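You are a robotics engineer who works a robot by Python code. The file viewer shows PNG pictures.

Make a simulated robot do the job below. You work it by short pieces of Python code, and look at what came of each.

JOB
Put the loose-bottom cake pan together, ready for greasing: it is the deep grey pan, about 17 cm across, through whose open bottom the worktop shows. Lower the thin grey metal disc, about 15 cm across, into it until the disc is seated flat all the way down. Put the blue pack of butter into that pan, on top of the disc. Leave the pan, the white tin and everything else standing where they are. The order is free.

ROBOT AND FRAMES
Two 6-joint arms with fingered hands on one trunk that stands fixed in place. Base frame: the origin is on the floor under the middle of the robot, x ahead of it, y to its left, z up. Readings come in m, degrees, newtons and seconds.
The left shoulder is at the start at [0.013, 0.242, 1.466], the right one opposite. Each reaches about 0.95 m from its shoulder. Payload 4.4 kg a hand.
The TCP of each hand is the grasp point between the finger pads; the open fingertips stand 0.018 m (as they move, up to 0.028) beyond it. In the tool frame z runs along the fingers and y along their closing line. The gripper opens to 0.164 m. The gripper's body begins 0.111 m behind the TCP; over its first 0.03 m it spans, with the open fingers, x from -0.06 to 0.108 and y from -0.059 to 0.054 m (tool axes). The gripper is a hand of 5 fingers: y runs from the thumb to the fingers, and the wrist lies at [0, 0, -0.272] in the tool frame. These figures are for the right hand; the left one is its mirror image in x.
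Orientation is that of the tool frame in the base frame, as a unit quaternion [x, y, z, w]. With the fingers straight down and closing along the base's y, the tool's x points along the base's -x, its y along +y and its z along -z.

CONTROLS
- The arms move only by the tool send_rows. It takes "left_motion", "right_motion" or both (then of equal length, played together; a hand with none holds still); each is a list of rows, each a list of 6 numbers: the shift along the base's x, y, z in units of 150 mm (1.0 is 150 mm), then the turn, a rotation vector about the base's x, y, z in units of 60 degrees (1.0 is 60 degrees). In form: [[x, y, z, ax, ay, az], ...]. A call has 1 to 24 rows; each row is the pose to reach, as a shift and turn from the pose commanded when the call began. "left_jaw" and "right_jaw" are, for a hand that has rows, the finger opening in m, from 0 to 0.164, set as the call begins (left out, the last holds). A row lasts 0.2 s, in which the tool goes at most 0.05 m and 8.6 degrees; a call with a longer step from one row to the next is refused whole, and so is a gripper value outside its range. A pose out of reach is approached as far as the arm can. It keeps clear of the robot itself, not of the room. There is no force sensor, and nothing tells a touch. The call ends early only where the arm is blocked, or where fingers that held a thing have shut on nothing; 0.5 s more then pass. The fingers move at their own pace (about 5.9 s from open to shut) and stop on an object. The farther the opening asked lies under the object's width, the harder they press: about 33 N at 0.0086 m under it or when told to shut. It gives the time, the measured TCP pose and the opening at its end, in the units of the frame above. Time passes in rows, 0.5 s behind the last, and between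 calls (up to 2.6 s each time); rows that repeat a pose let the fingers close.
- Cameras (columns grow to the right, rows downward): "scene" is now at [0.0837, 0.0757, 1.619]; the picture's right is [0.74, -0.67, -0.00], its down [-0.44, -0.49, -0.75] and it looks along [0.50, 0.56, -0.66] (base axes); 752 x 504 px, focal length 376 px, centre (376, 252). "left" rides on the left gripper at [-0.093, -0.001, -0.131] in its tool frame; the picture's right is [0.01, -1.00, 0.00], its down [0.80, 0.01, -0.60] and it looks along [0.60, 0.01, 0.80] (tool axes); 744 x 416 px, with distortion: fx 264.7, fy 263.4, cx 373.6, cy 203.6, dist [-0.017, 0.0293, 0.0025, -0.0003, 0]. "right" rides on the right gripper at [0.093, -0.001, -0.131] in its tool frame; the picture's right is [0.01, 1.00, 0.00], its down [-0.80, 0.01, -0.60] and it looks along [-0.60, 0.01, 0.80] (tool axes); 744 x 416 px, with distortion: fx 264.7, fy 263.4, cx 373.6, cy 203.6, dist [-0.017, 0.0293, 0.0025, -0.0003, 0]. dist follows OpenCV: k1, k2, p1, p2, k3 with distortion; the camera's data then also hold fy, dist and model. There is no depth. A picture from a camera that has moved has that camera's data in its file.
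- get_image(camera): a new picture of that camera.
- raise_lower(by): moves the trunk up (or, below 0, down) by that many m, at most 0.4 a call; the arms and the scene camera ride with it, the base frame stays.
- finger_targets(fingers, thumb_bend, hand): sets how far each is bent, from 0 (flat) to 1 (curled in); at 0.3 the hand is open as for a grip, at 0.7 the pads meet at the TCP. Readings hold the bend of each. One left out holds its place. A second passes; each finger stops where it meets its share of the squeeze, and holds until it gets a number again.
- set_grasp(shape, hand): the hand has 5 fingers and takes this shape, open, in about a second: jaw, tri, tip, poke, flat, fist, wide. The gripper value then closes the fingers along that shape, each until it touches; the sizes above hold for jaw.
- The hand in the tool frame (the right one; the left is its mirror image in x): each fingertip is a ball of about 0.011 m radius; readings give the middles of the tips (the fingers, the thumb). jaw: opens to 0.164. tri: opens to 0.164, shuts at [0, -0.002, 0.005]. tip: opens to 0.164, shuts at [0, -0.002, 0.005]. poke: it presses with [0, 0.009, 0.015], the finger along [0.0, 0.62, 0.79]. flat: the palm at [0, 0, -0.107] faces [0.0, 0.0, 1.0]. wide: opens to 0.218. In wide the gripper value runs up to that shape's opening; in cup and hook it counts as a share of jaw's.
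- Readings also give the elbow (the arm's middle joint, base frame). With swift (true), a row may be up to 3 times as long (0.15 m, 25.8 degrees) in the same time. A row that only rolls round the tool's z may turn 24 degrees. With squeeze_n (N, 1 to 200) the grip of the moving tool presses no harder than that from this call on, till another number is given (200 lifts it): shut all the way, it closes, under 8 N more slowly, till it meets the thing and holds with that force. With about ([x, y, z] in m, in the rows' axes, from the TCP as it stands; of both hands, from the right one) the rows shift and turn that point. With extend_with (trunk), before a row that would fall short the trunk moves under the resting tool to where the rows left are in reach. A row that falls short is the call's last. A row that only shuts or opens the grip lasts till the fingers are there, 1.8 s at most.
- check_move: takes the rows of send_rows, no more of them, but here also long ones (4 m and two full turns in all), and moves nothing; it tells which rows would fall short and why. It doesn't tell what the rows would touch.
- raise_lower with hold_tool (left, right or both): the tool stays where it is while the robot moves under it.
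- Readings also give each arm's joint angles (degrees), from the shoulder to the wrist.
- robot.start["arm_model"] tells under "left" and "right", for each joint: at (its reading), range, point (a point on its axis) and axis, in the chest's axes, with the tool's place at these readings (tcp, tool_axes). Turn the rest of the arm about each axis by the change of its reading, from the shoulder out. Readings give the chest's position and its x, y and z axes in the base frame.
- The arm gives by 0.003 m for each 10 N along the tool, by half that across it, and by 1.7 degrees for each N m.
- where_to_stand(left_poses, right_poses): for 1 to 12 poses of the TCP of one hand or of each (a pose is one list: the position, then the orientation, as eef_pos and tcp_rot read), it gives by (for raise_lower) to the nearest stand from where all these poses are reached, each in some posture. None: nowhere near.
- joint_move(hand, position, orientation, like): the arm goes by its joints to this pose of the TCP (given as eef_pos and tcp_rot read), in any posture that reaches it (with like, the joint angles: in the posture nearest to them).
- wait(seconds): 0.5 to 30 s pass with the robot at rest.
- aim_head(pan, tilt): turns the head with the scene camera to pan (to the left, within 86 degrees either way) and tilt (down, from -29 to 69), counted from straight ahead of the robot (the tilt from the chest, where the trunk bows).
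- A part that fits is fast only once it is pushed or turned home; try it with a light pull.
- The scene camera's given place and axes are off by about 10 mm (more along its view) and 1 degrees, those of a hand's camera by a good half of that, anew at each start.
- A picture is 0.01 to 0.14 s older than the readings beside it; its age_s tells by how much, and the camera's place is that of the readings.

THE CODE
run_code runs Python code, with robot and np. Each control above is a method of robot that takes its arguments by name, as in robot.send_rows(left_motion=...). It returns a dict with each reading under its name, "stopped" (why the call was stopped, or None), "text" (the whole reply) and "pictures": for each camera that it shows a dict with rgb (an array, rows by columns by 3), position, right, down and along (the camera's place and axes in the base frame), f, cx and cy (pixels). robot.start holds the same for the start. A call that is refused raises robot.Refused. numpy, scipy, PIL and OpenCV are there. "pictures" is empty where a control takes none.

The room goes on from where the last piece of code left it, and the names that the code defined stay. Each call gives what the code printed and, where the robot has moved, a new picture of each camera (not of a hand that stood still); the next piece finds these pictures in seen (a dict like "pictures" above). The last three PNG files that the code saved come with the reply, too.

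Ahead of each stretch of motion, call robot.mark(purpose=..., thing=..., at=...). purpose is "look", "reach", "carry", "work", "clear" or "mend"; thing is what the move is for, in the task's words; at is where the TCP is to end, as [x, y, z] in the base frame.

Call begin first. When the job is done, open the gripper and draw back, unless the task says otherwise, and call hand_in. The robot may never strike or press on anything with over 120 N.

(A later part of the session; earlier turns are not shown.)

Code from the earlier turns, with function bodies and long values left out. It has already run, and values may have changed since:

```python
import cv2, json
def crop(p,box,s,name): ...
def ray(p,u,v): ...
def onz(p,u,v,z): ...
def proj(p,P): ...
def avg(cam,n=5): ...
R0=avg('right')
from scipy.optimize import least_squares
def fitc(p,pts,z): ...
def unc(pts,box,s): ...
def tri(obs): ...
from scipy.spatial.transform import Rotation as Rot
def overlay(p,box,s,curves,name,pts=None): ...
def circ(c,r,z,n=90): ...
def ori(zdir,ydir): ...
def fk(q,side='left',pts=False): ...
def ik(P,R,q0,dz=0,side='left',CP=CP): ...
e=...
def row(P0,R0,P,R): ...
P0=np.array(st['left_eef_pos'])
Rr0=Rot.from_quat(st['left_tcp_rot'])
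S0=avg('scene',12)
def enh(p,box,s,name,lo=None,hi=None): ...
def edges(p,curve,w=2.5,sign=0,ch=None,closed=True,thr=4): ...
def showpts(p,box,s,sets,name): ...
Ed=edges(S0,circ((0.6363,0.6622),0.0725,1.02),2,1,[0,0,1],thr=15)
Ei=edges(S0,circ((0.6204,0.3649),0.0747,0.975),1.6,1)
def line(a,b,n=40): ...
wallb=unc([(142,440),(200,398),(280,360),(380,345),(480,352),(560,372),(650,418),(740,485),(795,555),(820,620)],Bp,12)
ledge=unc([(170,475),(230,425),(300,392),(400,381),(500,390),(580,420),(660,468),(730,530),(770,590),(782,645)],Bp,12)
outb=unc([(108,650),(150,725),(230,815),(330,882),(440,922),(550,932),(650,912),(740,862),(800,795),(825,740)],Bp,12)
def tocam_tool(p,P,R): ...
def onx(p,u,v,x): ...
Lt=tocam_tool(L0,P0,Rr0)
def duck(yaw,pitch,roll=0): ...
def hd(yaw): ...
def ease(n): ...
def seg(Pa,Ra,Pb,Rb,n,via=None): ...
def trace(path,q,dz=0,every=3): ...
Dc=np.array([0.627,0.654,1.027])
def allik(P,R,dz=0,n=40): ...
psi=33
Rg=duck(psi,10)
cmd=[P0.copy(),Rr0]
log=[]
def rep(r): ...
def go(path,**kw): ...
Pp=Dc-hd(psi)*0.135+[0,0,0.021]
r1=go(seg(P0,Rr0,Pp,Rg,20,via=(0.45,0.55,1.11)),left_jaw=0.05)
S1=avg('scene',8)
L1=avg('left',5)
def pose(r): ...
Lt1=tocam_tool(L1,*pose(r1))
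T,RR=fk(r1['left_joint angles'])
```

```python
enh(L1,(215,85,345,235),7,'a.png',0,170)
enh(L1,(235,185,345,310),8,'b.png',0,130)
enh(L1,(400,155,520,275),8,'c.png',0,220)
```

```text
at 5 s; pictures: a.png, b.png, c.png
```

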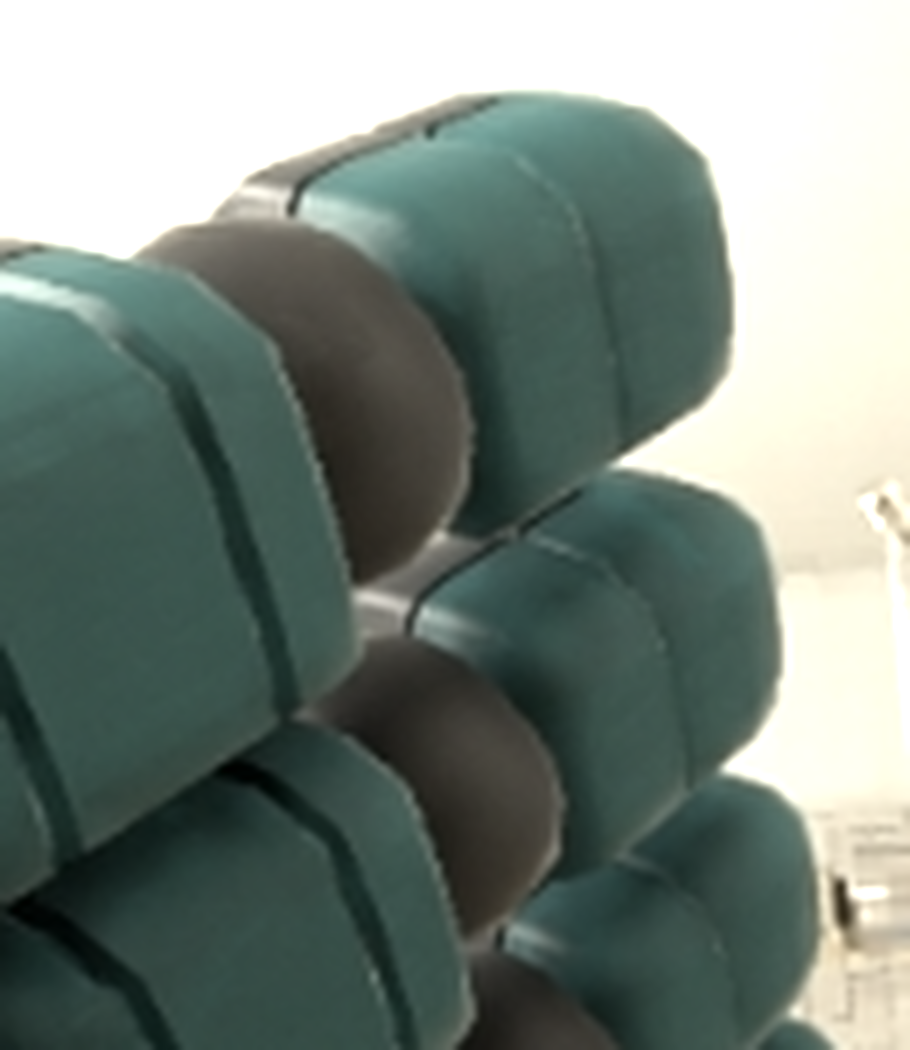

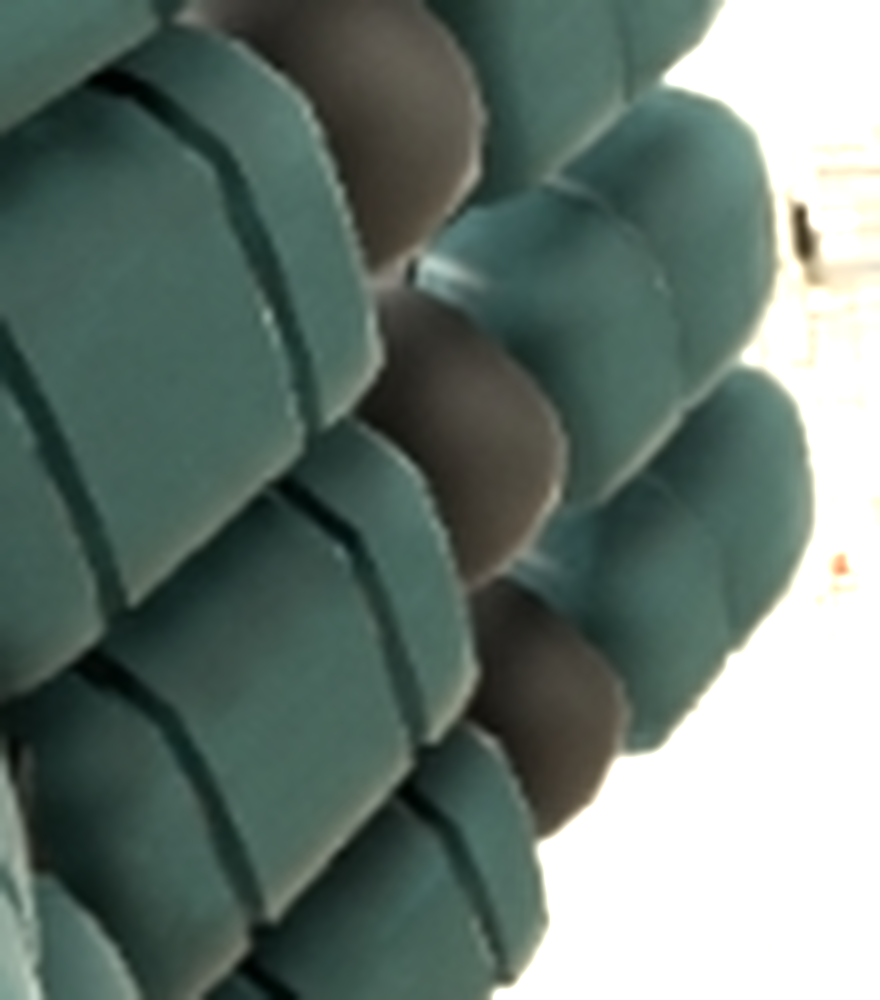

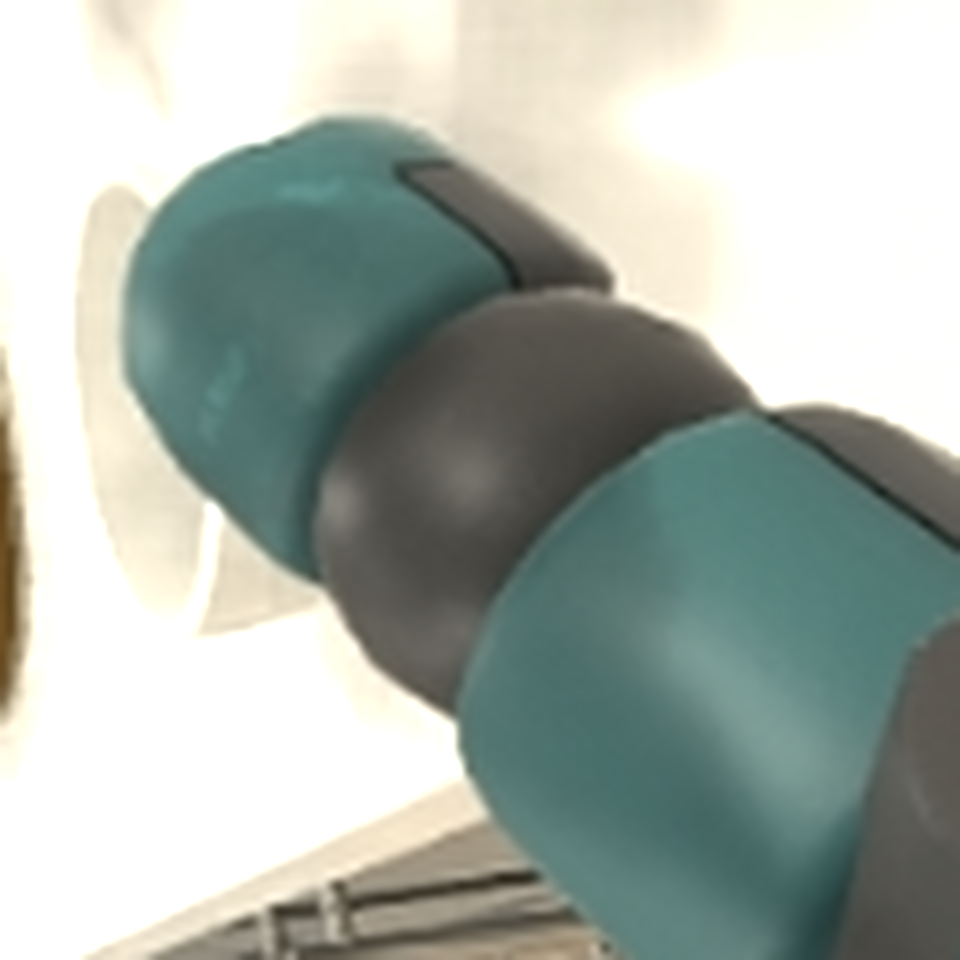

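```python
def corr(p,o):
    M=np.stack([p['right'],p['down'],p['along']],1);q=dict(p)
    q['position']=np.array(p['position'])+M@o[:3];M=M@Rot.from_rotvec(o[3:]).as_matrix()
    q['right'],q['down'],q['along']=M.T;return q
def rays(p,pts):
    pts=np.array(pts,float).reshape(-1,2)
    if 'dist' in p:
        K=np.array([[p['f'],0,p['cx']],[0,p['fy'],p['cy']],[0,0,1]]);xy=cv2.undistortPoints(pts[:,None],K,np.array(p['dist']))[:,0]
    else: xy=(pts-[p['cx'],p['cy']])/p['f']
    d=np.array(p['along'])+xy[:,:1]*p['right']+xy[:,1:]*p['down'];return d/np.linalg.norm(d,axis=1)[:,None]
def r_sph(p,pts,C,r):
    v=np.array(C)-p['position'];D=np.linalg.norm(v);return (np.arccos(rays(p,pts)@v/D)-np.arcsin(r/D))*p['f']
def r_line(p,pts,A,d):
    n=np.cross(np.array(A)-p['position'],d);return rays(p,pts)@n/np.linalg.norm(n)*p['f']
def r_curve(p,pts,curve):
    q=proj(p,curve);pts=np.array(pts);k=((pts[:,None]-q[None])**2).sum(2).argmin(1)
    t=np.roll(q,-1,0)[k]-np.roll(q,1,0)[k];t/=np.linalg.norm(t,axis=1)[:,None];e=pts-q[k]
    return e[:,0]*t[:,1]-e[:,1]*t[:,0]
def r_pt(p,uv,X): return (proj(p,X)-np.array(uv)).ravel()
def solve(init,fun,show=True):
    ks=list(init);sz=[np.size(init[k]) for k in ks];cs=np.r_[0,np.cumsum(sz)]
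    un=lambda x:{k:x[cs[i]:cs[i+1]] for i,k in enumerate(ks)}
    r=least_squares(lambda x:np.concatenate([np.ravel(v) for v in fun(un(x)).values()]),np.concatenate([np.ravel(init[k]) for k in ks]).astype(float),loss='soft_l1',x_scale=0.01,max_nfev=60)
    sd=un(np.sqrt(np.diag(np.linalg.pinv(r.jac.T@r.jac))));V=un(r.x)
    if show:
        for k in ks: print(k,V[k].round(4),'+-',sd[k].round(4))
        print({k:round(float(np.sqrt(np.mean(np.square(v)))),2) for k,v in fun(V).items()})
    return V
Ba,Bb,Bc=(215,85),(235,185),(400,155)
dip=[unc([(150,245),(230,217),(330,235),(410,293),(468,400),(455,500),(380,575)],Ba,7),unc([(400,635),(470,665),(535,730),(563,800),(545,870),(480,930)],Ba,7),unc([(400,288),(480,330),(545,400),(566,460),(545,520),(480,583)],Bb,8),unc([(520,585),(580,635),(622,700),(605,770),(550,833)],Bb,8)]
tipf=[unc([(540,92),(650,110),(710,170),(735,300),(725,380)],Ba,7),unc([(640,468),(730,498),(775,570),(780,660)],Ba,7),unc([(680,88),(745,120),(778,220),(770,290)],Bb,8),unc([(750,365),(800,410),(815,500),(800,565)],Bb,8)]
tdip=unc([(750,398),(690,330),(560,285),(450,318),(350,410),(315,520),(330,600),(380,665),(450,712)],Bc,8)
ttip=unc([(125,330),(135,240),(200,170),(280,135),(360,113),(430,133),(170,440)],Bc,8)
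discL=unc([(167,92),(148,130),(141,220),(143,350),(150,520),(165,650),(188,800),(205,880),(222,908),(238,880),(250,760),(250,620),(243,460),(230,320),(210,210),(188,125)],(320,0),5)
tinbL=unc([(835,298),(870,308),(900,345),(925,420),(930,490),(918,570),(890,635),(850,683),(810,700)],(320,0),5)
tinsL=[unc([(400,322),(600,312),(800,299)],(320,0),5),unc([(400,735),(600,720),(780,703)],(320,0),5)]
tinbS=unc([(478,695),(500,735),(540,753),(585,760),(640,748),(685,715),(692,690)],(310,175),8)
A6,B5,C4=(330,130),(140,90),(440,120)
ties={'corner':((58,122),(265,965)),'spat':((366,329),(324,874)),'brush':((965,432),(351,226)),'whisk':((992,187),(62,155))}
edgeL=unc([(370,393),(600,291),(850,177),(1100,62)],C4,4)+unc([(400,900),(600,810),(760,735)],A6,6)
upS=unc([(655,475),(670,503),(720,528),(780,532),(850,517),(900,487),(915,455)],B5,5);upL=unc([(365,306),(392,345),(420,440),(436,560),(432,640),(412,688)],A6,6)
tipS0=unc([(480,347),(385,390),(287,432),(187,480),(817,795)],(250,170),8)
Ed=Ed[np.abs(np.linalg.norm(np.array([onz(S0,*q,1.02)[:2] for q in Ed])-[0.6347,0.6614],axis=1)-0.0731)<0.003]
Ef1=np.r_[edges(S1,line((490,404),(410,335),15),3,0,closed=False),edges(S1,line((300,241),(157,118),25),3,0,closed=False)]
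Es1=edges(S1,line((503,405),(650,238.5)),1.5,0,closed=False)
Lnom=dict(Lt1);Lnom['position']=np.array([-0.093,-0.001,-0.131])
xs=[-0.043,-0.0143,0.0143,0.043]
TS0=P0+Rr0.apply([[x,0.093,0.007] for x in xs]+[[0,-0.096,0.003]])
def r_cyl(p,pts,c,r):
    d=rays(p,pts)[:,:2];d/=np.linalg.norm(d,axis=1)[:,None];v=c-p['position'][:2]
    return (np.abs(d[:,0]*v[1]-d[:,1]*v[0])-r)/np.linalg.norm(v)*p['f']
def fun1(V):
    o={};s0,s1,l1,lt,r0=corr(S0,V['s']),corr(S1,V['s']),corr(L1,V['l']),corr(Lnom,V['l']),corr(R0,V['r'])
    o['ps']=V['s']/[.006,.006,.012,.01,.01,.01];o['pl']=V['l']/[.0035,.0035,.007,.006,.006,.006];o['pr']=V['r']/[.0035,.0035,.007,.006,.006,.006]
    tx,ty,tz,ta=V['tab'];dy=[np.sin(ta),np.cos(ta),0];dx=[np.cos(ta),-np.sin(ta),0]
    o['ta']=[ta/0.005]
    o['dip']=np.concatenate([r_sph(lt,dip[i],[xs[i],*V['dip'][:2]],V['dip'][2]) for i in range(4)])/1
    o['tdip']=r_sph(lt,tdip,[0,*V['tdip'][:2]],V['tdip'][2])
    o['tipf']=np.concatenate([r_sph(lt,tipf[i],[xs[i],0.036,0.007],V['rt'][0]) for i in range(4)])/3
    o['ttip']=r_sph(lt,ttip,[0,-0.039,0.003],V['rt'][1])/2;o['rt']=(V['rt']-[0.012,0.0145])/0.001
    o['discL']=r_curve(l1,discL,circ(V['disc'],V['disc'][3],V['disc'][2],720))/.7
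    o['discS']=r_curve(s0,Ed[::2],circ(V['disc'],V['disc'][3],V['disc'][2],360))/.6
    tc=circ(V['tin'],V['tin'][2],tz,360)
    o['tinL']=r_curve(l1,tinbL,tc);o['tinS']=r_curve(s0,tinbS,tc);o['tins']=np.concatenate([r_cyl(l1,s,V['tin'][:2],V['tin'][2]-0.001) for s in tinsL])
    uc=circ(V['up'],V['up'][2],tz+.001,360);o['upL']=r_curve(l1,upL,uc)/.7;o['upS']=r_curve(s1,upS,uc)/.7
    for k,(a,b) in ties.items(): o[k]=np.r_[r_pt(s1,unc([a],B5,5),V[k]),r_pt(l1,unc([b],A6,6),V[k])]/.5
    o['cz']=[(V['corner'][2]-tz)/.002]
    o['edgeL']=r_line(l1,edgeL,[tx,ty,tz],dy)/1;o['edgeS']=r_line(s1,Ef1[::3],[tx,ty,tz],dy)/.5;o['sideS']=r_line(s1,Es1[::3],[tx,ty,tz],dx)/.7
    o['sideR']=r_line(r0,e,[tx,ty,tz],dx)/1.5
    o['tipS']=r_pt(s0,tipS0,TS0)/1.5
    o['rim']=r_curve(s0,Ei[::3],circ(V['pan'],V['pan'][3],tz+V['pan'][2],360))/.7
    o['wallb']=r_curve(s0,wallb,circ(V['pan'],V['pan'][4],tz+.002,360))/.7
    o['outb']=r_curve(s0,outb,circ(V['pan'],V['pan'][4]+.0005,tz,360))/.7
    o['ledge']=r_curve(s0,ledge,circ(V['pan'],V['pan'][5],tz+.001,360))/.7
    return o
init=dict(s=np.zeros(6),l=np.zeros(6),r=np.zeros(6),tab=[.496,.179,.9,0],dip=[.05,-.015,.012],tdip=[-.052,-.017,.015],rt=[.012,.0145],disc=[.627,.645,1.04,.072],tin=[.63,.65,.038],up=[*onz(S1,297,184,.9)[:2],.1],pan=[.624,.367,.07,.077,.073,.063])
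for k,(a,b) in ties.items(): init[k]=tri([(S1,unc([a],B5,5)[0]),(L1,unc([b],A6,6)[0])])[0]
V=solve(init,fun1)
overlay(corr(L1,V['l']),(320,0,530,200),5,[circ(V['disc'],V['disc'][3],V['disc'][2]),circ(V['tin'],V['tin'][2],V['tab'][2])],'b.png')
```

```text
Traceback (most recent call last):
  File "code17", line 23, in <lambda>
    r=least_squares(lambda x:np.concatenate([np.ravel(v) for v in fun(un(x)).values()]),np.concatenate([np.ravel(init[k]) for k in ks]).astype(float),loss='soft_l1',x_scale=0.01,max_nfev=60)
                                                                  ~~~^^^^^^^
  File "code17", line 69, in fun1
    o['sideR']=r_line(r0,e,[tx,ty,tz],dx)/1.5
               ~~~~~~^^^^^^^^^^^^^^^^^^^^
  File "code17", line 14, in r_line
    n=np.cross(np.array(A)-p['position'],d);return rays(p,pts)@n/np.linalg.norm(n)*p['f']
                                                   ~~~~^^^^^^^
  File "code17", line 6, in rays
    pts=np.array(pts,float).reshape(-1,2)
ValueError: cannot reshape array of size 1 into shape (2)
at 5 s; pictures: none, as the robot has not moved
```

```python
e=unc([(130,415),(240,290),(358,165)],(624,40),3)
V=solve(init,fun1)
overlay(corr(L1,V['l']),(320,0,530,200),5,[circ(V['disc'],V['disc'][3],V['disc'][2]),circ(V['tin'],V['tin'][2],V['tab'][2])],'b.png')
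print(corr(Lnom,V['l'])['position'])
```

```text
s [-0.0048 -0.0061 -0.0181  0.0002  0.0107 -0.0053] +- [0.0037 0.003  0.0055 0.0033 0.0041 0.0036]
l [-0.0002 -0.0019  0.0104 -0.0029  0.0031  0.0067] +- [0.0008 0.0009 0.0014 0.0038 0.0026 0.0034]
r [-0.0002 -0.0001  0.0007  0.0003 -0.0005 -0.0001] +- [0.0033 0.0034 0.0056 0.0059 0.0055 0.0059]
tab [0.4994 0.1686 0.9074 0.0011] +- [0.0023 0.0025 0.0027 0.0038]
dip [ 0.0488 -0.0186  0.0109] +- [0.0009 0.0013 0.0003]
tdip [-0.0487 -0.0189  0.0143] +- [0.0008 0.0013 0.0003]
rt [0.0111 0.0144] +- [0.0007 0.0006]
disc [0.6289 0.6465 1.0411 0.0725] +- [0.0019 0.0022 0.001  0.0007]
tin [0.6332 0.6533 0.0404] +- [0.0029 0.0034 0.0008]
up [0.6863 1.1814 0.0957] +- [0.0036 0.0081 0.0016]
pan [0.6303 0.3606 0.0706 0.0781 0.0738 0.0651] +- [0.0026 0.0019 0.0011 0.0007 0.0007 0.001 ]
corner [0.5047 2.2381 0.9067] +- [0.0066 0.0244 0.0034]
spat [0.5408 1.5874 0.9124] +- [0.0044 0.0149 0.0043]
brush [0.8114 1.1269 0.9102] +- [0.0057 0.0098 0.0039]
whisk [0.9239 1.2245 1.0425] +- [0.0067 0.0102 0.003 ]
{'ps': 0.95, 'pl': 0.84, 'pr': 0.06, 'ta': 0.22, 'dip': 0.69, 'tdip': 0.53, 'tipf': 0.33, 'ttip': 0.43, 'rt': 0.62, 'discL': 0.93, 'discS': 0.43, 'tinL': 0.53, 'tinS': 0.67, 'tins': 0.44, 'upL': 0.32, 'upS': 0.21, 'corner': 0.71, 'spat': 0.01, 'brush': 0.27, 'whisk': 0.03, 'cz': 0.37, 'edgeL': 0.64, 'edgeS': 0.14, 'sideS': 0.14, 'sideR': 0.14, 'tipS': 0.47, 'rim': 0.42, 'wallb': 0.27, 'outb': 0.7, 'ledge': 0.33}
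[-0.08824127 -0.00080238 -0.12155117]
at 5 s; pictures: b.png
```

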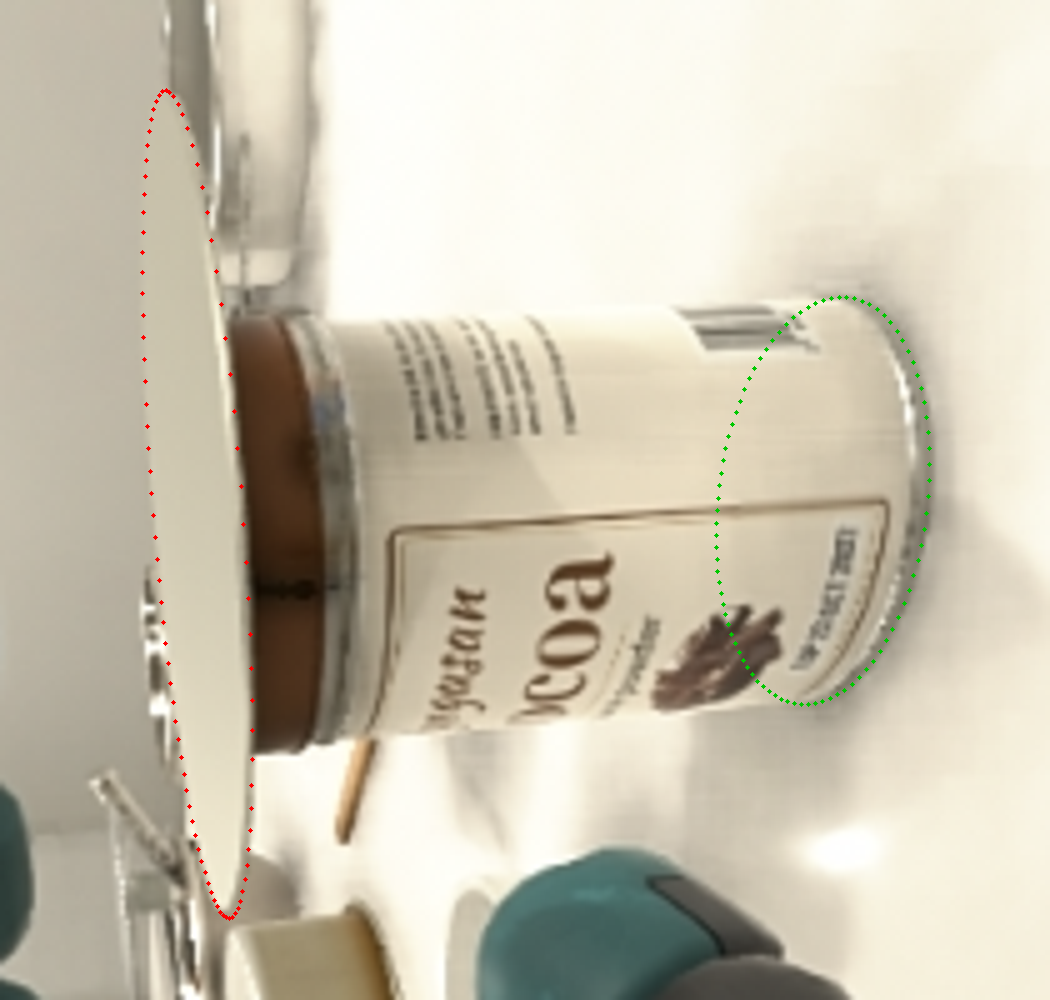

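```python
print('thumb cap',onx(corr(Lnom,V['l']),562,254,-0.018),onx(corr(Lnom,V['l']),570,258,-0.018),'PIP',onx(corr(Lnom,V['l']),118,161,-0.055),onx(corr(Lnom,V['l']),67,171,-0.055))
Mn=np.stack([Lnom['right'],Lnom['down'],Lnom['along']],1)
def campose(L):
    R=Rot.from_matrix(np.stack([L['right'],L['down'],L['along']],1)@Mn.T)
    return np.array(L['position'])-R.apply(Lnom['position']),R
Pc,Rc=campose(L1);print(Pc)
cmd[0]=Pc.copy()
Dc=V['disc'][:3].copy()
Pg=Dc-hd(psi)*0.055+[0,0,0.0105]
robot.mark(purpose='reach',thing='thin grey metal disc',at=Pg.tolist())
r2=go(seg(cmd[0],cmd[1],Pg,Rg,7),left_jaw=0.04)
L2=avg('left',4);print(campose(L2)[0],Pg)
overlay(corr(L2,V['l']),(250,0,600,300),3.4,[circ(V['disc'],V['disc'][3],V['disc'][2]),circ(V['tin'],V['tin'][2],V['tab'][2]),circ(V['tin'],V['tin'][2],1.02)],'b.png')
```

```text
thumb cap [-0.018      -0.06586571 -0.05929086] [-0.018      -0.06749372 -0.06111121] PIP [-0.055       0.06813882 -0.05624293] [-0.055       0.0758123  -0.06156054]
[0.50878876 0.57888787 1.0509263 ]
stopped None t 7.1 pos [0.5821, 0.6155, 1.0526] w 0.0398 bend [0.61, 0.6] q [-3.3, 32.6, 0.0, 85.8, -49.9, -29.3, 87.3]
 tips [[-0.0426, 0.0303, 0.0058], [-0.0136, 0.0312, 0.0056], [0.0139, 0.0311, 0.0062], [0.0431, 0.0309, 0.0058], [-0.0002, -0.0342, 0.0034]]
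 err mm [-0.7 -1.   1. ] deg [-0.07 -0.33 -0.22] chest [0.0095, 0.0031, 1.4652]
[0.58229614 0.61396895 1.05236111] [0.58280869 0.61650779 1.05163658]
at 7 s; pictures: scene, left, b.png
```

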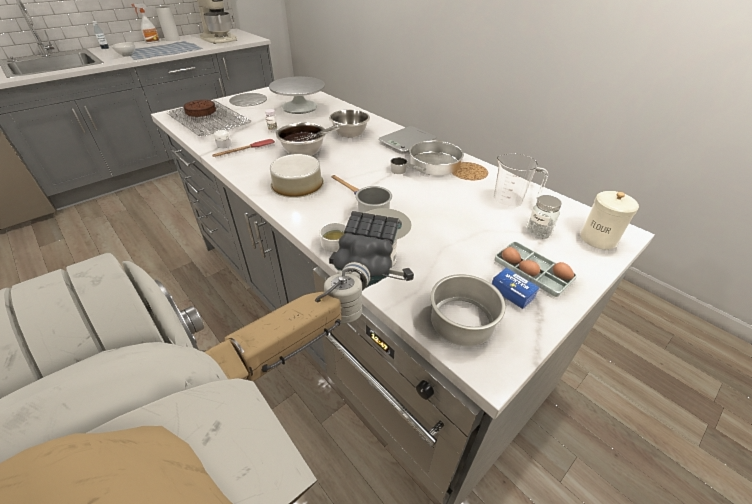

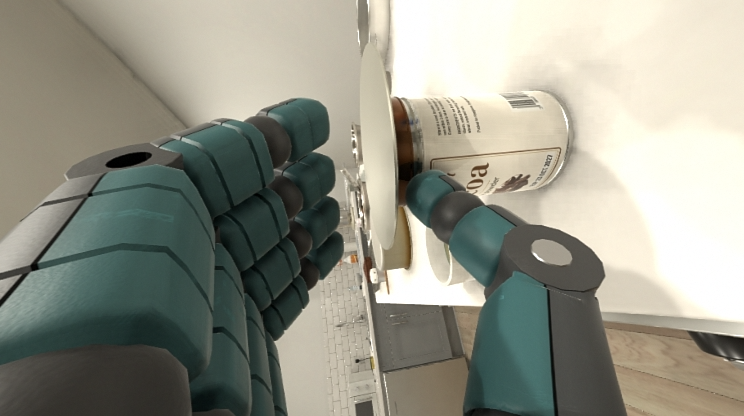

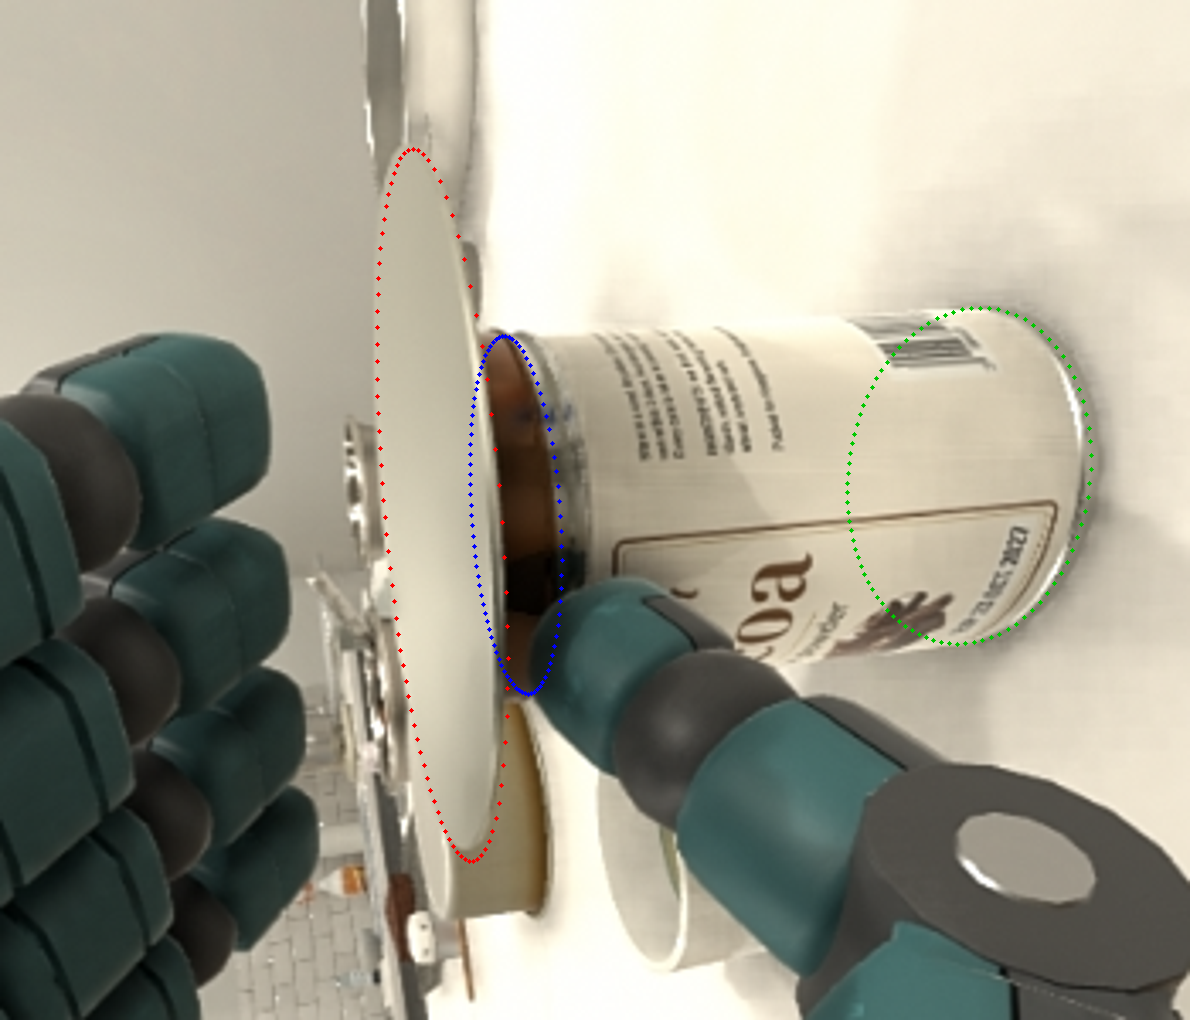

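```python
r3=rep(robot.finger_targets(fingers=0.78,thumb_bend=0.655,hand='left'))
L3=avg('left',4)
overlay(corr(L3,V['l']),(250,0,600,300),3.4,[circ(V['disc'],V['disc'][3],V['disc'][2]),circ(V['tin'],V['tin'][2],V['tab'][2])],'b.png')
print(r3['text'])
```

```text
stopped None t 8.3 pos [0.5819, 0.6154, 1.0524] w 0.0336 bend [0.78, 0.64] q [-3.3, 32.6, 0.0, 85.8, -49.8, -29.4, 87.2]
 tips [[-0.043, -0.0068, -0.0069], [-0.0137, -0.007, -0.0073], [0.0144, -0.007, -0.0065], [0.0428, -0.0067, -0.0077], [0.0007, -0.0272, 0.0039]]
 err mm [-0.9 -1.1  0.8] deg [-0.13 -0.1  -0.08] chest [0.0093, 0.0031, 1.4652]
time: 8.3
left_eef_pos: [0.5819, 0.6154, 1.0524]
left_tcp_rot: [0.365, 0.673, 0.564, 0.308]
left_gripper_width: 0.0336
left_shape: fingers
left_bend: [0.78, 0.64]
left_fingertips: [[-0.043, -0.0068, -0.0069], [-0.0137, -0.007, -0.0073], [0.0144, -0.007, -0.0065], [0.0428, -0.0067, -0.0077], [0.0007, -0.0272, 0.0039]]
left_joint angles: [-3.3, 32.6, 0.0, 85.8, -49.8, -29.4, 87.2]
left_elbow: [0.0311, 0.4309, 1.1642]
right_eef_pos: [0.6626, -0.2422, 1.1003]
right_tcp_rot: [0.0, 1.0, -0.001, -0.001]
right_gripper_width: 0.1639
right_shape: jaw
right_bend: [0.3, 0.3]
right_fingertips: [[0.0428, 0.093, 0.0079], [0.0144, 0.0938, 0.007], [-0.015, 0.0929, 0.0077], [-0.0432, 0.0925, 0.0066], [0.0004, -0.0961, 0.0037]]
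right_joint angles: [53.5, 14.5, 0.0, 58.2, 16.5, -110.1, -81.9]
right_elbow: [0.3393, -0.2773, 1.2942]
trunk travel left (down, up): [-0.717, 0.025]
chest position: [0.0093, 0.0031, 1.4652]
chest axes: [[1.0, 0.0, -0.0061], [0.0, 1.0, -0.0018], [0.0061, 0.0018, 1.0]]
head pan, tilt: [48.1, 40.7]
at 8 s; pictures: scene, left, b.png
```

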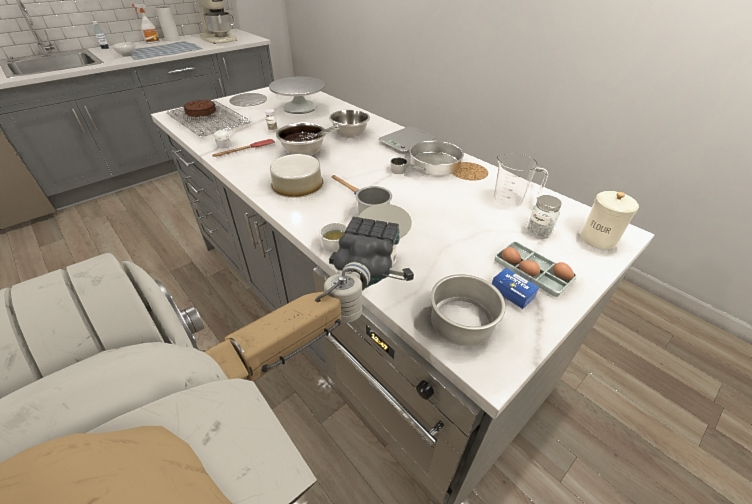

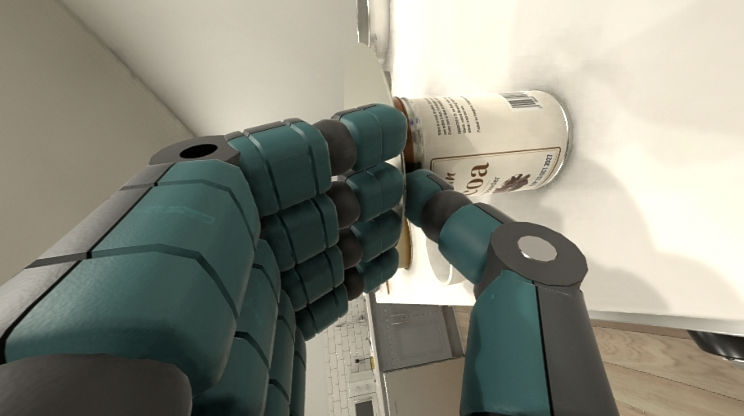

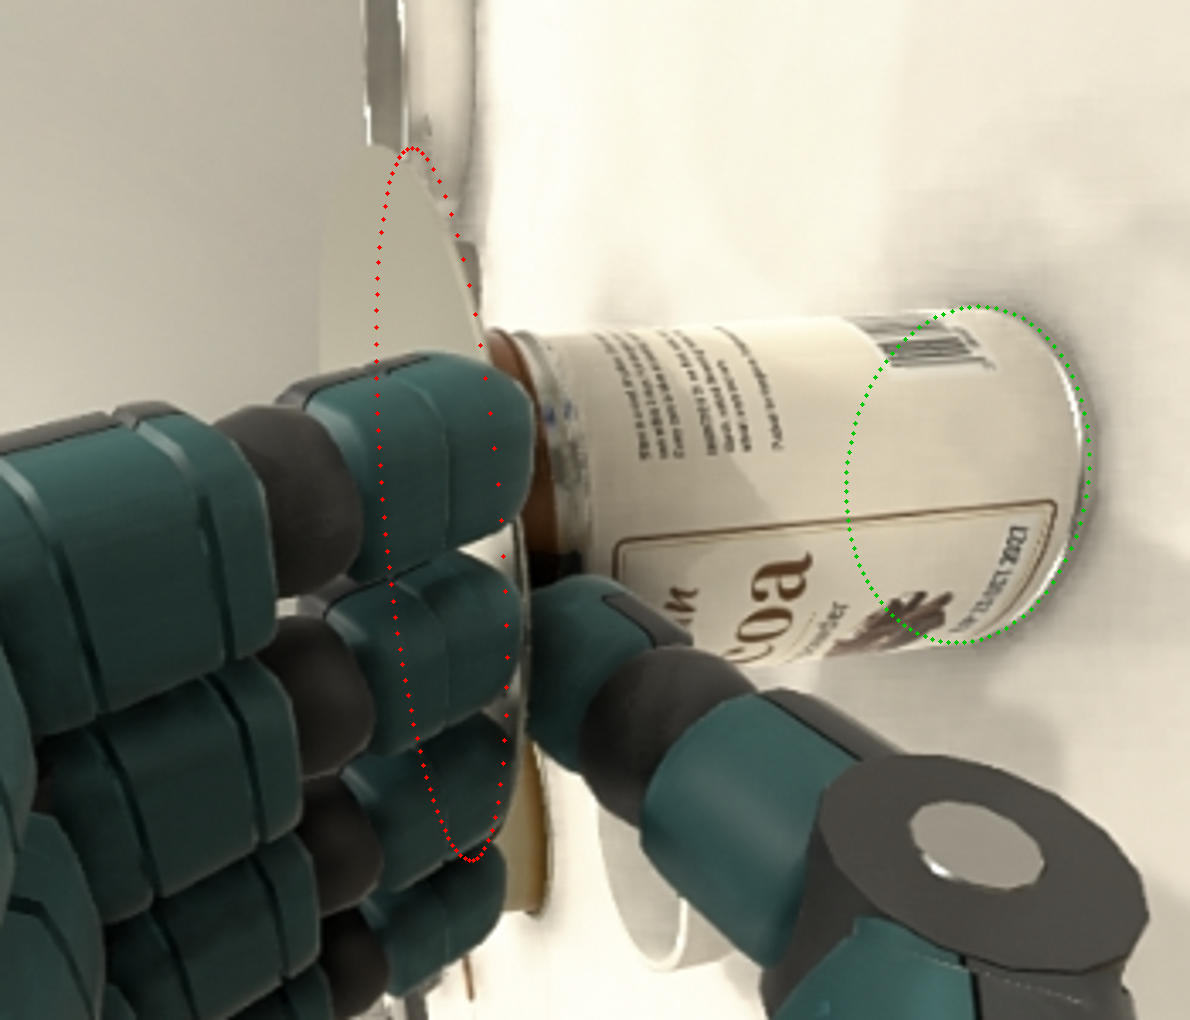

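```python
L3=avg('left',6);S3=avg('scene',6)
enh(L3,(325,25,445,145),8,'a.png',130,240)
enh(L3,(350,135,470,275),7,'b.png',0,200)
enh(S3,(330,185,430,265),10,'c.png',60,250)
```

```text
at 8 s; pictures: a.png, b.png, c.png
```

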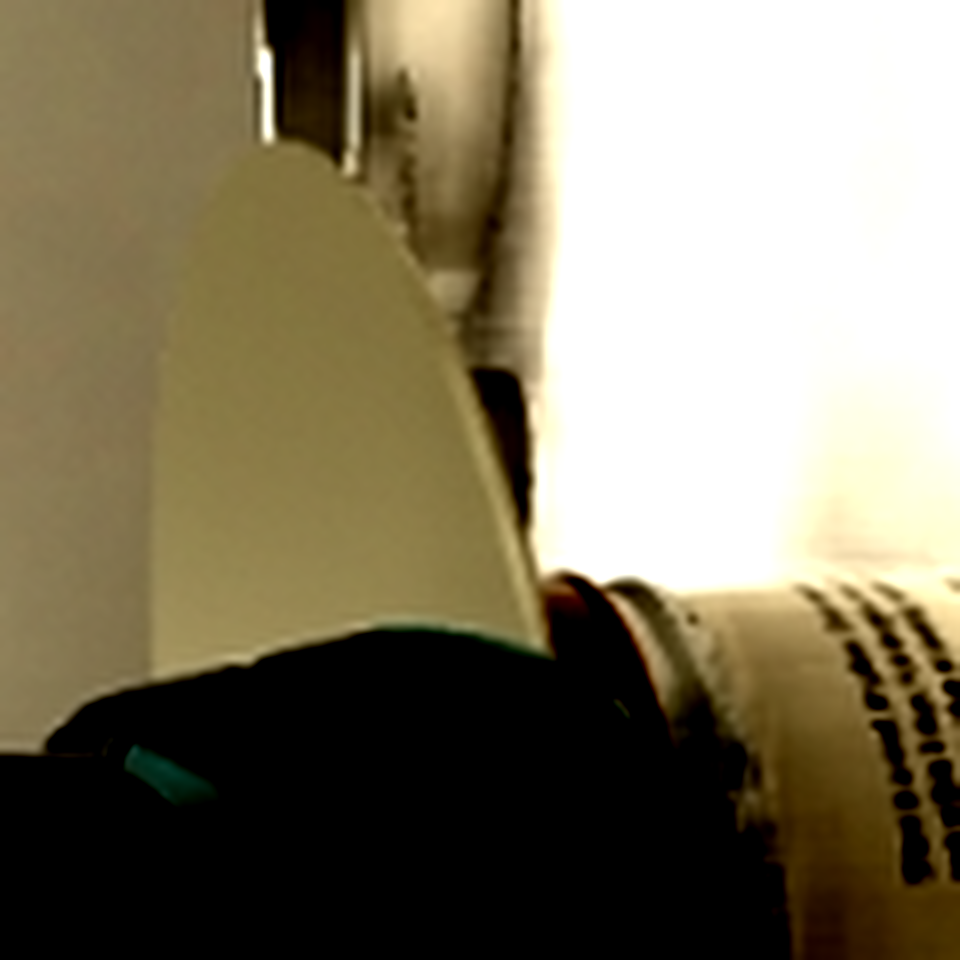

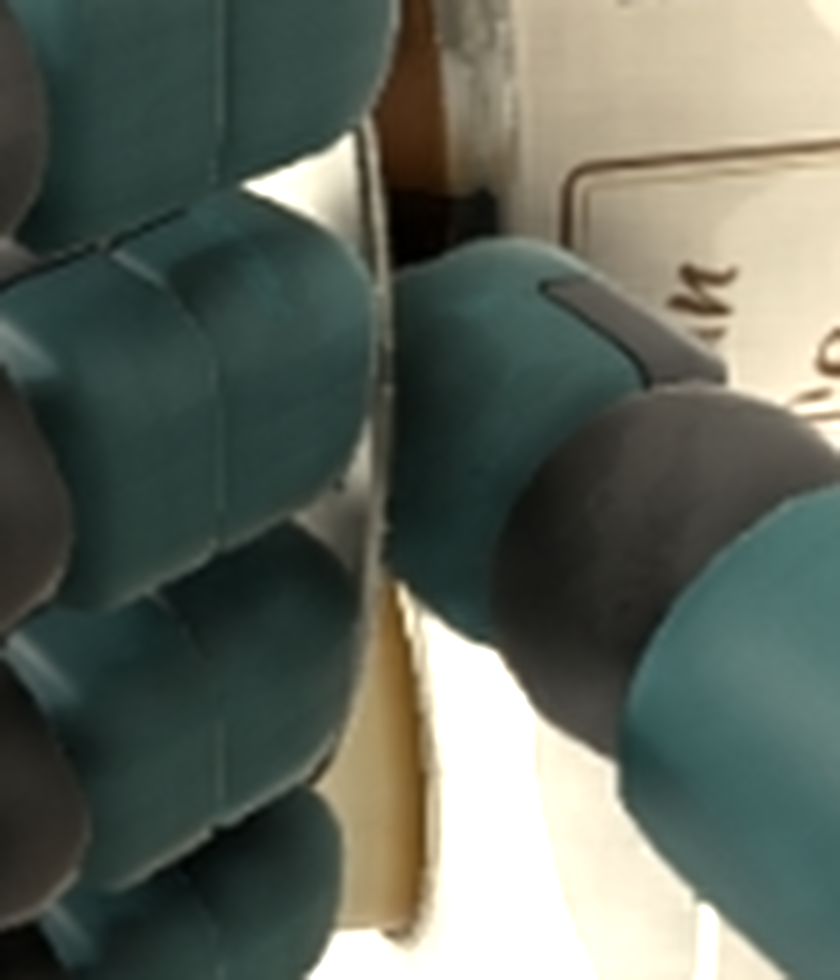

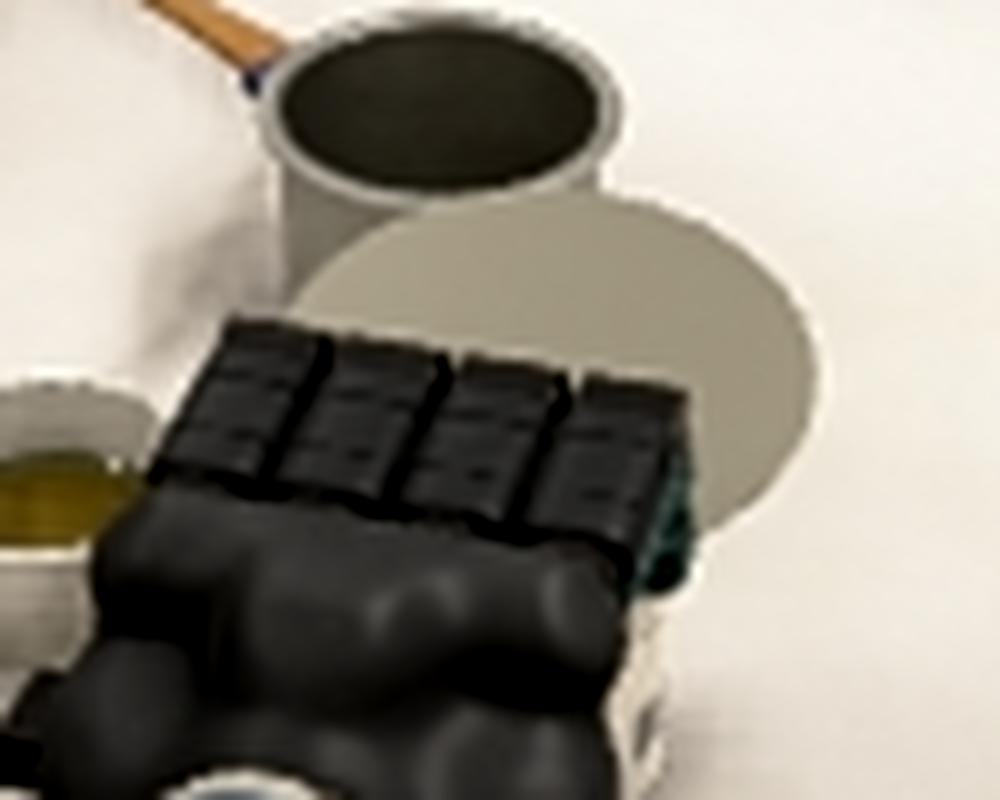

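```python
dL3=unc([(155,650),(153,520),(160,380),(185,250),(225,170),(280,138),(330,155),(380,210),(430,290),(475,385),(520,515),(548,630)],(325,25),8)+unc([(375,140),(388,230),(393,350),(390,470),(380,600),(355,715),(322,780)],(350,135),7)
dS3=unc([(300,298),(350,248),(420,208),(620,197),(700,225),(770,278),(812,340),(817,400),(785,470),(715,530)],(330,185),10)
dL2=unc([(412,150),(388,190),(377,300),(379,450),(392,600),(412,740),(440,825),(466,852),(490,835),(503,730),(506,620),(498,460),(482,320),(455,215),(432,165)],(250,0),3.4)
def dcirc(d,r,n=360):
    # d: centre in tool, up-tilt, roll
    R=Rot.from_euler('xz',[-d[3],d[4]]);t=np.linspace(0,2*np.pi,n,endpoint=False)
    return d[:3]+R.apply(np.stack([r*np.sin(t),0*t,r*np.cos(t)],1))
def fun2(V):
    o=fun1(V);lt=corr(Lnom,V['l'])
    o['dL2']=r_curve(corr(L2,V['l']),dL2,circ(V['disc'],V['disc'][3],V['disc'][2],720))/.8
    c=dcirc(V['dh'],V['disc'][3],720);P,R=campose(L3)
    o['dL3']=r_curve(lt,dL3,c)/.8;o['dS3']=r_curve(corr(S3,V['s']),dS3,P+R.apply(c))/.6
    return o
V2=solve({**V,'dh':[0,0.01,0.05,0.3,0]},fun2)
d=V2['dh'];Rd=Rot.from_euler('xz',[-d[3],d[4]]);tp=Rd.inv().apply(np.array(r3['left_fingertips'])-d[:3])
print(np.degrees(d[3:]),'tips height',tp[:,1].round(4),'depth',(V2['disc'][3]-np.hypot(tp[:,0],tp[:,2])).round(4))
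```

```text
s [-0.0048 -0.0069 -0.021  -0.0005  0.0111 -0.0053] +- [0.0037 0.003  0.0049 0.0032 0.004  0.0034]
l [-0.0003 -0.0017  0.0101 -0.002   0.0044  0.0057] +- [0.0008 0.0009 0.0014 0.0033 0.0019 0.0024]
r [-0.0005 -0.0004  0.0019  0.0004 -0.0011 -0.0004] +- [0.0034 0.0034 0.0057 0.006  0.0056 0.0059]
tab [0.4998 0.1671 0.9066 0.0011] +- [0.0022 0.0022 0.0025 0.0034]
dip [ 0.0488 -0.0188  0.0109] +- [0.0009 0.0012 0.0003]
tdip [-0.0488 -0.019   0.0143] +- [0.0008 0.0013 0.0003]
rt [0.0111 0.0144] +- [0.0007 0.0006]
disc [0.6298 0.6467 1.041  0.0725] +- [0.0016 0.002  0.0009 0.0006]
tin [0.634  0.6538 0.0405] +- [0.0029 0.0033 0.0007]
up [0.6872 1.1828 0.096 ] +- [0.0035 0.008  0.0016]
pan [0.6314 0.3598 0.0709 0.0784 0.0741 0.0653] +- [0.0026 0.0016 0.0011 0.0007 0.0007 0.0009]
corner [0.5056 2.2426 0.9056] +- [0.006  0.0241 0.0034]
spat [0.542  1.5928 0.91  ] +- [0.004  0.0146 0.0041]
brush [0.8133 1.1293 0.9088] +- [0.0056 0.0097 0.0037]
whisk [0.9262 1.2271 1.0416] +- [0.0063 0.01   0.0025]
dh [0.001  0.0043 0.0582 0.305  0.0005] +- [0.001  0.0008 0.0025 0.0042 0.0076]
{'ps': 1.04, 'pl': 0.8, 'pr': 0.16, 'ta': 0.22, 'dip': 0.67, 'tdip': 0.53, 'tipf': 0.34, 'ttip': 0.47, 'rt': 0.62, 'discL': 0.84, 'discS': 0.45, 'tinL': 0.53, 'tinS': 0.67, 'tins': 0.45, 'upL': 0.41, 'upS': 0.23, 'corner': 1.02, 'spat': 0.07, 'brush': 0.3, 'whisk': 0.02, 'cz': 0.5, 'edgeL': 0.69, 'edgeS': 0.2, 'sideS': 0.16, 'sideR': 0.15, 'tipS': 0.5, 'rim': 0.41, 'wallb': 0.27, 'outb': 0.7, 'ledge': 0.33, 'dL2': 0.93, 'dL3': 0.34, 'dS3': 0.48}
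[17.47466325  0.03106015] tips height [ 0.0089  0.0089  0.0086  0.0092 -0.0138] depth [-0.0064  0.005   0.006  -0.0058  0.0112]
at 8 s; pictures: none, as the robot has not moved
```

```python
V=V2
lt=corr(Lnom,V['l'])
tm=onx(lt,537,246,-0.018);pm=onx(lt,199,150,-0.055);print(tm,pm)
def tcp_for_disc(C,yaw,th,d):
    R=duck(yaw,th)*Rot.from_euler('xz',[-d[3],d[4]]).inv()
    return np.array(C)-R.apply(d[:3]),R
def pan_clear(X,r,V):
    c=V['pan'];tz=V['tab'][2];rho=np.hypot(X[:,0]-c[0],X[:,1]-c[1]);z=X[:,2]-tz
    a=np.hypot(rho-(c[3]+0.003),z-(c[2]-0.0025))-0.0035
    w=np.where(z<c[2],np.abs(c[4]+(c[3]-c[4])*z/c[2]-rho),1)
    return (np.minimum(a,w)-r).min()
thumb=np.linspace([0,-0.027,0.004],[0,tm[1],tm[2]],20);thr_=np.linspace(0.0145,0.017,20)
fing=np.concatenate([np.linspace([x,-0.007,-0.007],[x,pm[1],pm[2]],10) for x in xs])
a=V['disc'][3];PC=np.array([*V['pan'][:2],V['tab'][2]]);yw=-25
for th in (32,34,35,36,37,38,40):
    for dd in (0.009,0.012):
        C=PC+hd(yw)*dd+[0,0,0.003+a*np.sin(np.radians(th))];P,R=tcp_for_disc(C,yw,th,d)
        print(th,dd,'edge r',round(dd+a*np.cos(np.radians(th)),4),'disc',pan_clear(P+R.apply(dcirc(d,a)),0,V).round(4),'thumb',pan_clear(P+R.apply(thumb),thr_,V).round(4),'fing',pan_clear(P+R.apply(fing),0.012,V).round(4))
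cmd[0]=(campose(L3)[0]+pose(r3)[0])/2
C0=cmd[0]+cmd[1].apply(d[:3]);C1=PC+hd(yw)*0.004+[0,0,0.128]
P1,R1=tcp_for_disc(C1,yw,39,d)
n=24;path=[];rv=(R1*cmd[1].inv()).as_rotvec();print(np.degrees(np.linalg.norm(rv)))
sm=lambda t:(lambda u:3*u*u-2*u**3)(np.clip(t,0,1))
for t in np.arange(1,n+1)/n:
    s=0.3*t+0.7*sm(t);B1=C0+[0,0,0.07];B2=C1+[0,0,0.07]
    C=(1-s)**3*C0+3*s*(1-s)**2*B1+3*s*s*(1-s)*B2+s**3*C1
    R=Rot.from_rotvec(rv*sm((t-0.1)/0.88))*cmd[1];path.append((C-R.apply(d[:3]),R))
for P,R in path[:14]:
    X=np.r_[P+R.apply(dcirc(d,a)),P+R.apply(dcirc(d,a*.6)),P+R.apply(thumb)];rr=np.r_[np.zeros(720),thr_]
    print((np.hypot(np.maximum(np.hypot(*(X[:,:2]-V['tin'][:2]).T)-0.041,0),np.maximum(X[:,2]-1.04,0))-rr).min().round(4),end=' ')
print();trace(path,r3['left_joint angles'],every=2)
print(robot.check_move(left_motion=[row(*cmd,*x) for x in path])['text'])
```

```text
[-0.018      -0.05937242 -0.05553731] [-0.055       0.05014508 -0.05018026]
32 0.009 edge r 0.0705 disc 0.0011 thumb -0.0137 fing 0.0101
32 0.012 edge r 0.0735 disc 0.0 thumb -0.0127 fing 0.0118
34 0.009 edge r 0.0691 disc 0.0015 thumb -0.0084 fing 0.0133
34 0.012 edge r 0.0721 disc 0.0 thumb -0.0073 fing 0.0148
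35 0.009 edge r 0.0684 disc 0.0017 thumb -0.0058 fing 0.015
35 0.012 edge r 0.0714 disc 0.0002 thumb -0.0047 fing 0.0165
36 0.009 edge r 0.0677 disc 0.0019 thumb -0.0033 fing 0.0167
36 0.012 edge r 0.0707 disc 0.0004 thumb -0.0021 fing 0.0181
37 0.009 edge r 0.0669 disc 0.002 thumb -0.0008 fing 0.0184
37 0.012 edge r 0.0699 disc 0.0006 thumb 0.0005 fing 0.0197
38 0.009 edge r 0.0661 disc 0.0022 thumb 0.0018 fing 0.0201
38 0.012 edge r 0.0691 disc 0.0008 thumb 0.003 fing 0.0214
40 0.009 edge r 0.0645 disc 0.0025 thumb 0.0067 fing 0.0235
40 0.012 edge r 0.0675 disc 0.0012 thumb 0.008 fing 0.0247
73.0222764847609
0.0077 0.0111 0.0127 0.0161 0.0225 0.0318 0.0433 0.0475 0.0504 0.0526 0.0574 0.068 0.0835 0.1012 
   [0.582 0.613 1.06 ] [ -2.1  32.6   0.   85.3 -47.5 -29.8  84.5] 0.0 el [0.04 0.43 1.17] wr [0.36 0.47 1.11]
   [0.582 0.607 1.072] [ -2.8  33.6   0.   88.5 -42.  -31.   79.3] 0.0 el [0.03 0.44 1.17] wr [0.36 0.46 1.12]
   [0.581 0.592 1.086] [ -4.3  36.2   0.   93.9 -29.9 -32.3  68.2] 0.0 el [0.02 0.45 1.18] wr [0.35 0.46 1.15]
   [0.58  0.567 1.1  ] [ -5.6  39.6   0.  100.1 -14.3 -35.1  54.3] 0.0 el [0.02 0.47 1.19] wr [0.34 0.46 1.18]
   [0.58  0.532 1.111] [ -5.7  43.1   0.  105.8   1.8 -39.8  40.3] 0.0 el [0.02 0.48 1.21] wr [0.34 0.45 1.22]
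   [0.581 0.492 1.118] [ -3.8  45.7   0.  109.5  16.6 -46.2  27.5] 0.0 el [0.03 0.5  1.22] wr [0.35 0.44 1.25]
   [0.584 0.451 1.12 ] [  0.   46.4   0.  110.7  29.1 -53.9  16. ] 0.0 el [0.05 0.5  1.22] wr [0.37 0.44 1.28]
   [0.589 0.416 1.116] [  5.1  45.4   0.  109.   38.5 -62.    5.9] 0.0 el [0.08 0.49 1.22] wr [0.39 0.43 1.3 ]
   [0.594 0.392 1.108] [ 10.2  43.5   0.  105.1  44.9 -69.3  -2.7] 0.0 el [0.11 0.48 1.22] wr [0.42 0.43 1.31]
   [0.598 0.378 1.098] [ 14.3  41.7   0.  100.2  48.8 -74.6  -9.6] 0.0 el [0.13 0.47 1.22] wr [0.44 0.43 1.32]
   [0.601 0.373 1.088] [ 16.8  40.5   0.   96.1  50.8 -77.4 -14.3] 0.0 el [0.15 0.46 1.22] wr [0.46 0.43 1.31]
   [0.602 0.372 1.081] [ 17.3  39.9   0.   94.5  50.9 -77.6 -15.9] 0.0 el [0.15 0.46 1.22] wr [0.47 0.44 1.31]
every row is in reach
left fingertips at the last pose, as now bent (base frame): [[0.575, 0.34, 1.083], [0.587, 0.366, 1.083], [0.599, 0.392, 1.083], [0.611, 0.418, 1.082], [0.582, 0.384, 1.062]]
at 8 s; pictures: scene
```

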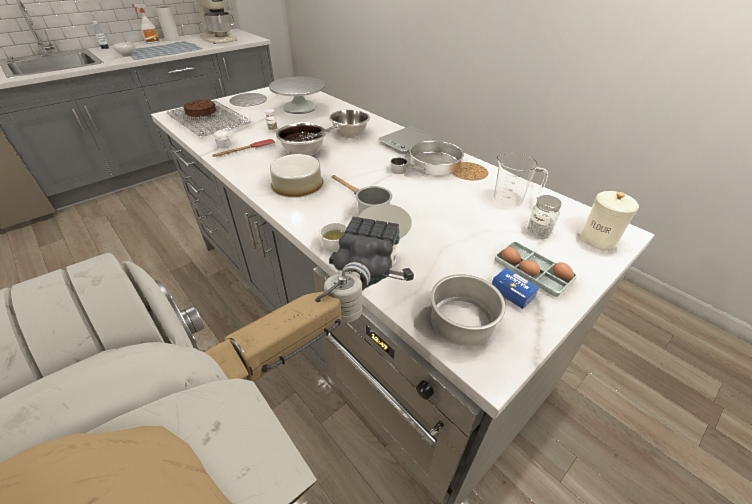

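```python
Pend,_=tcp_for_disc(PC+hd(yw)*0.012+[0,0,0.048],yw,38,d)
robot.mark(purpose='carry',thing='thin grey metal disc',at=Pend.tolist())
r4=go(path)
L4=avg('left',6);S4=avg('scene',6)
def pancurves(V):
    c=V['pan'];tz=V['tab'][2]
    return [circ(c,c[3],tz+c[2]),circ(c,c[4],tz+.002),circ(c,c[5],tz+.001)]
P,R=campose(L4)
overlay(corr(L4,V['l']),(150,0,620,330),2.6,[P+R.apply(dcirc(d,a,90))]+pancurves(V),'a.png')
overlay(corr(S4,V['s']),(400,215,540,355),7,[P+R.apply(dcirc(d,a,90))]+pancurves(V),'b.png')
```

```text
stopped None t 13.7 pos [0.602, 0.3758, 1.0797] w 0.0324 bend [0.78, 0.65] q [15.7, 41.4, 0.0, 96.8, 52.4, -77.0, -15.0]
 tips [[-0.0425, -0.0059, -0.0075], [-0.0148, -0.0067, -0.0073], [0.0135, -0.0057, -0.0069], [0.0429, -0.0063, -0.0073], [-0.0005, -0.0231, 0.0032]]
 err mm [-0.2  3.5 -1. ] deg [-0.3  -0.1  -0.11] chest [0.0094, 0.0024, 1.4633]
at 14 s; pictures: scene, left, a.png, b.png
```

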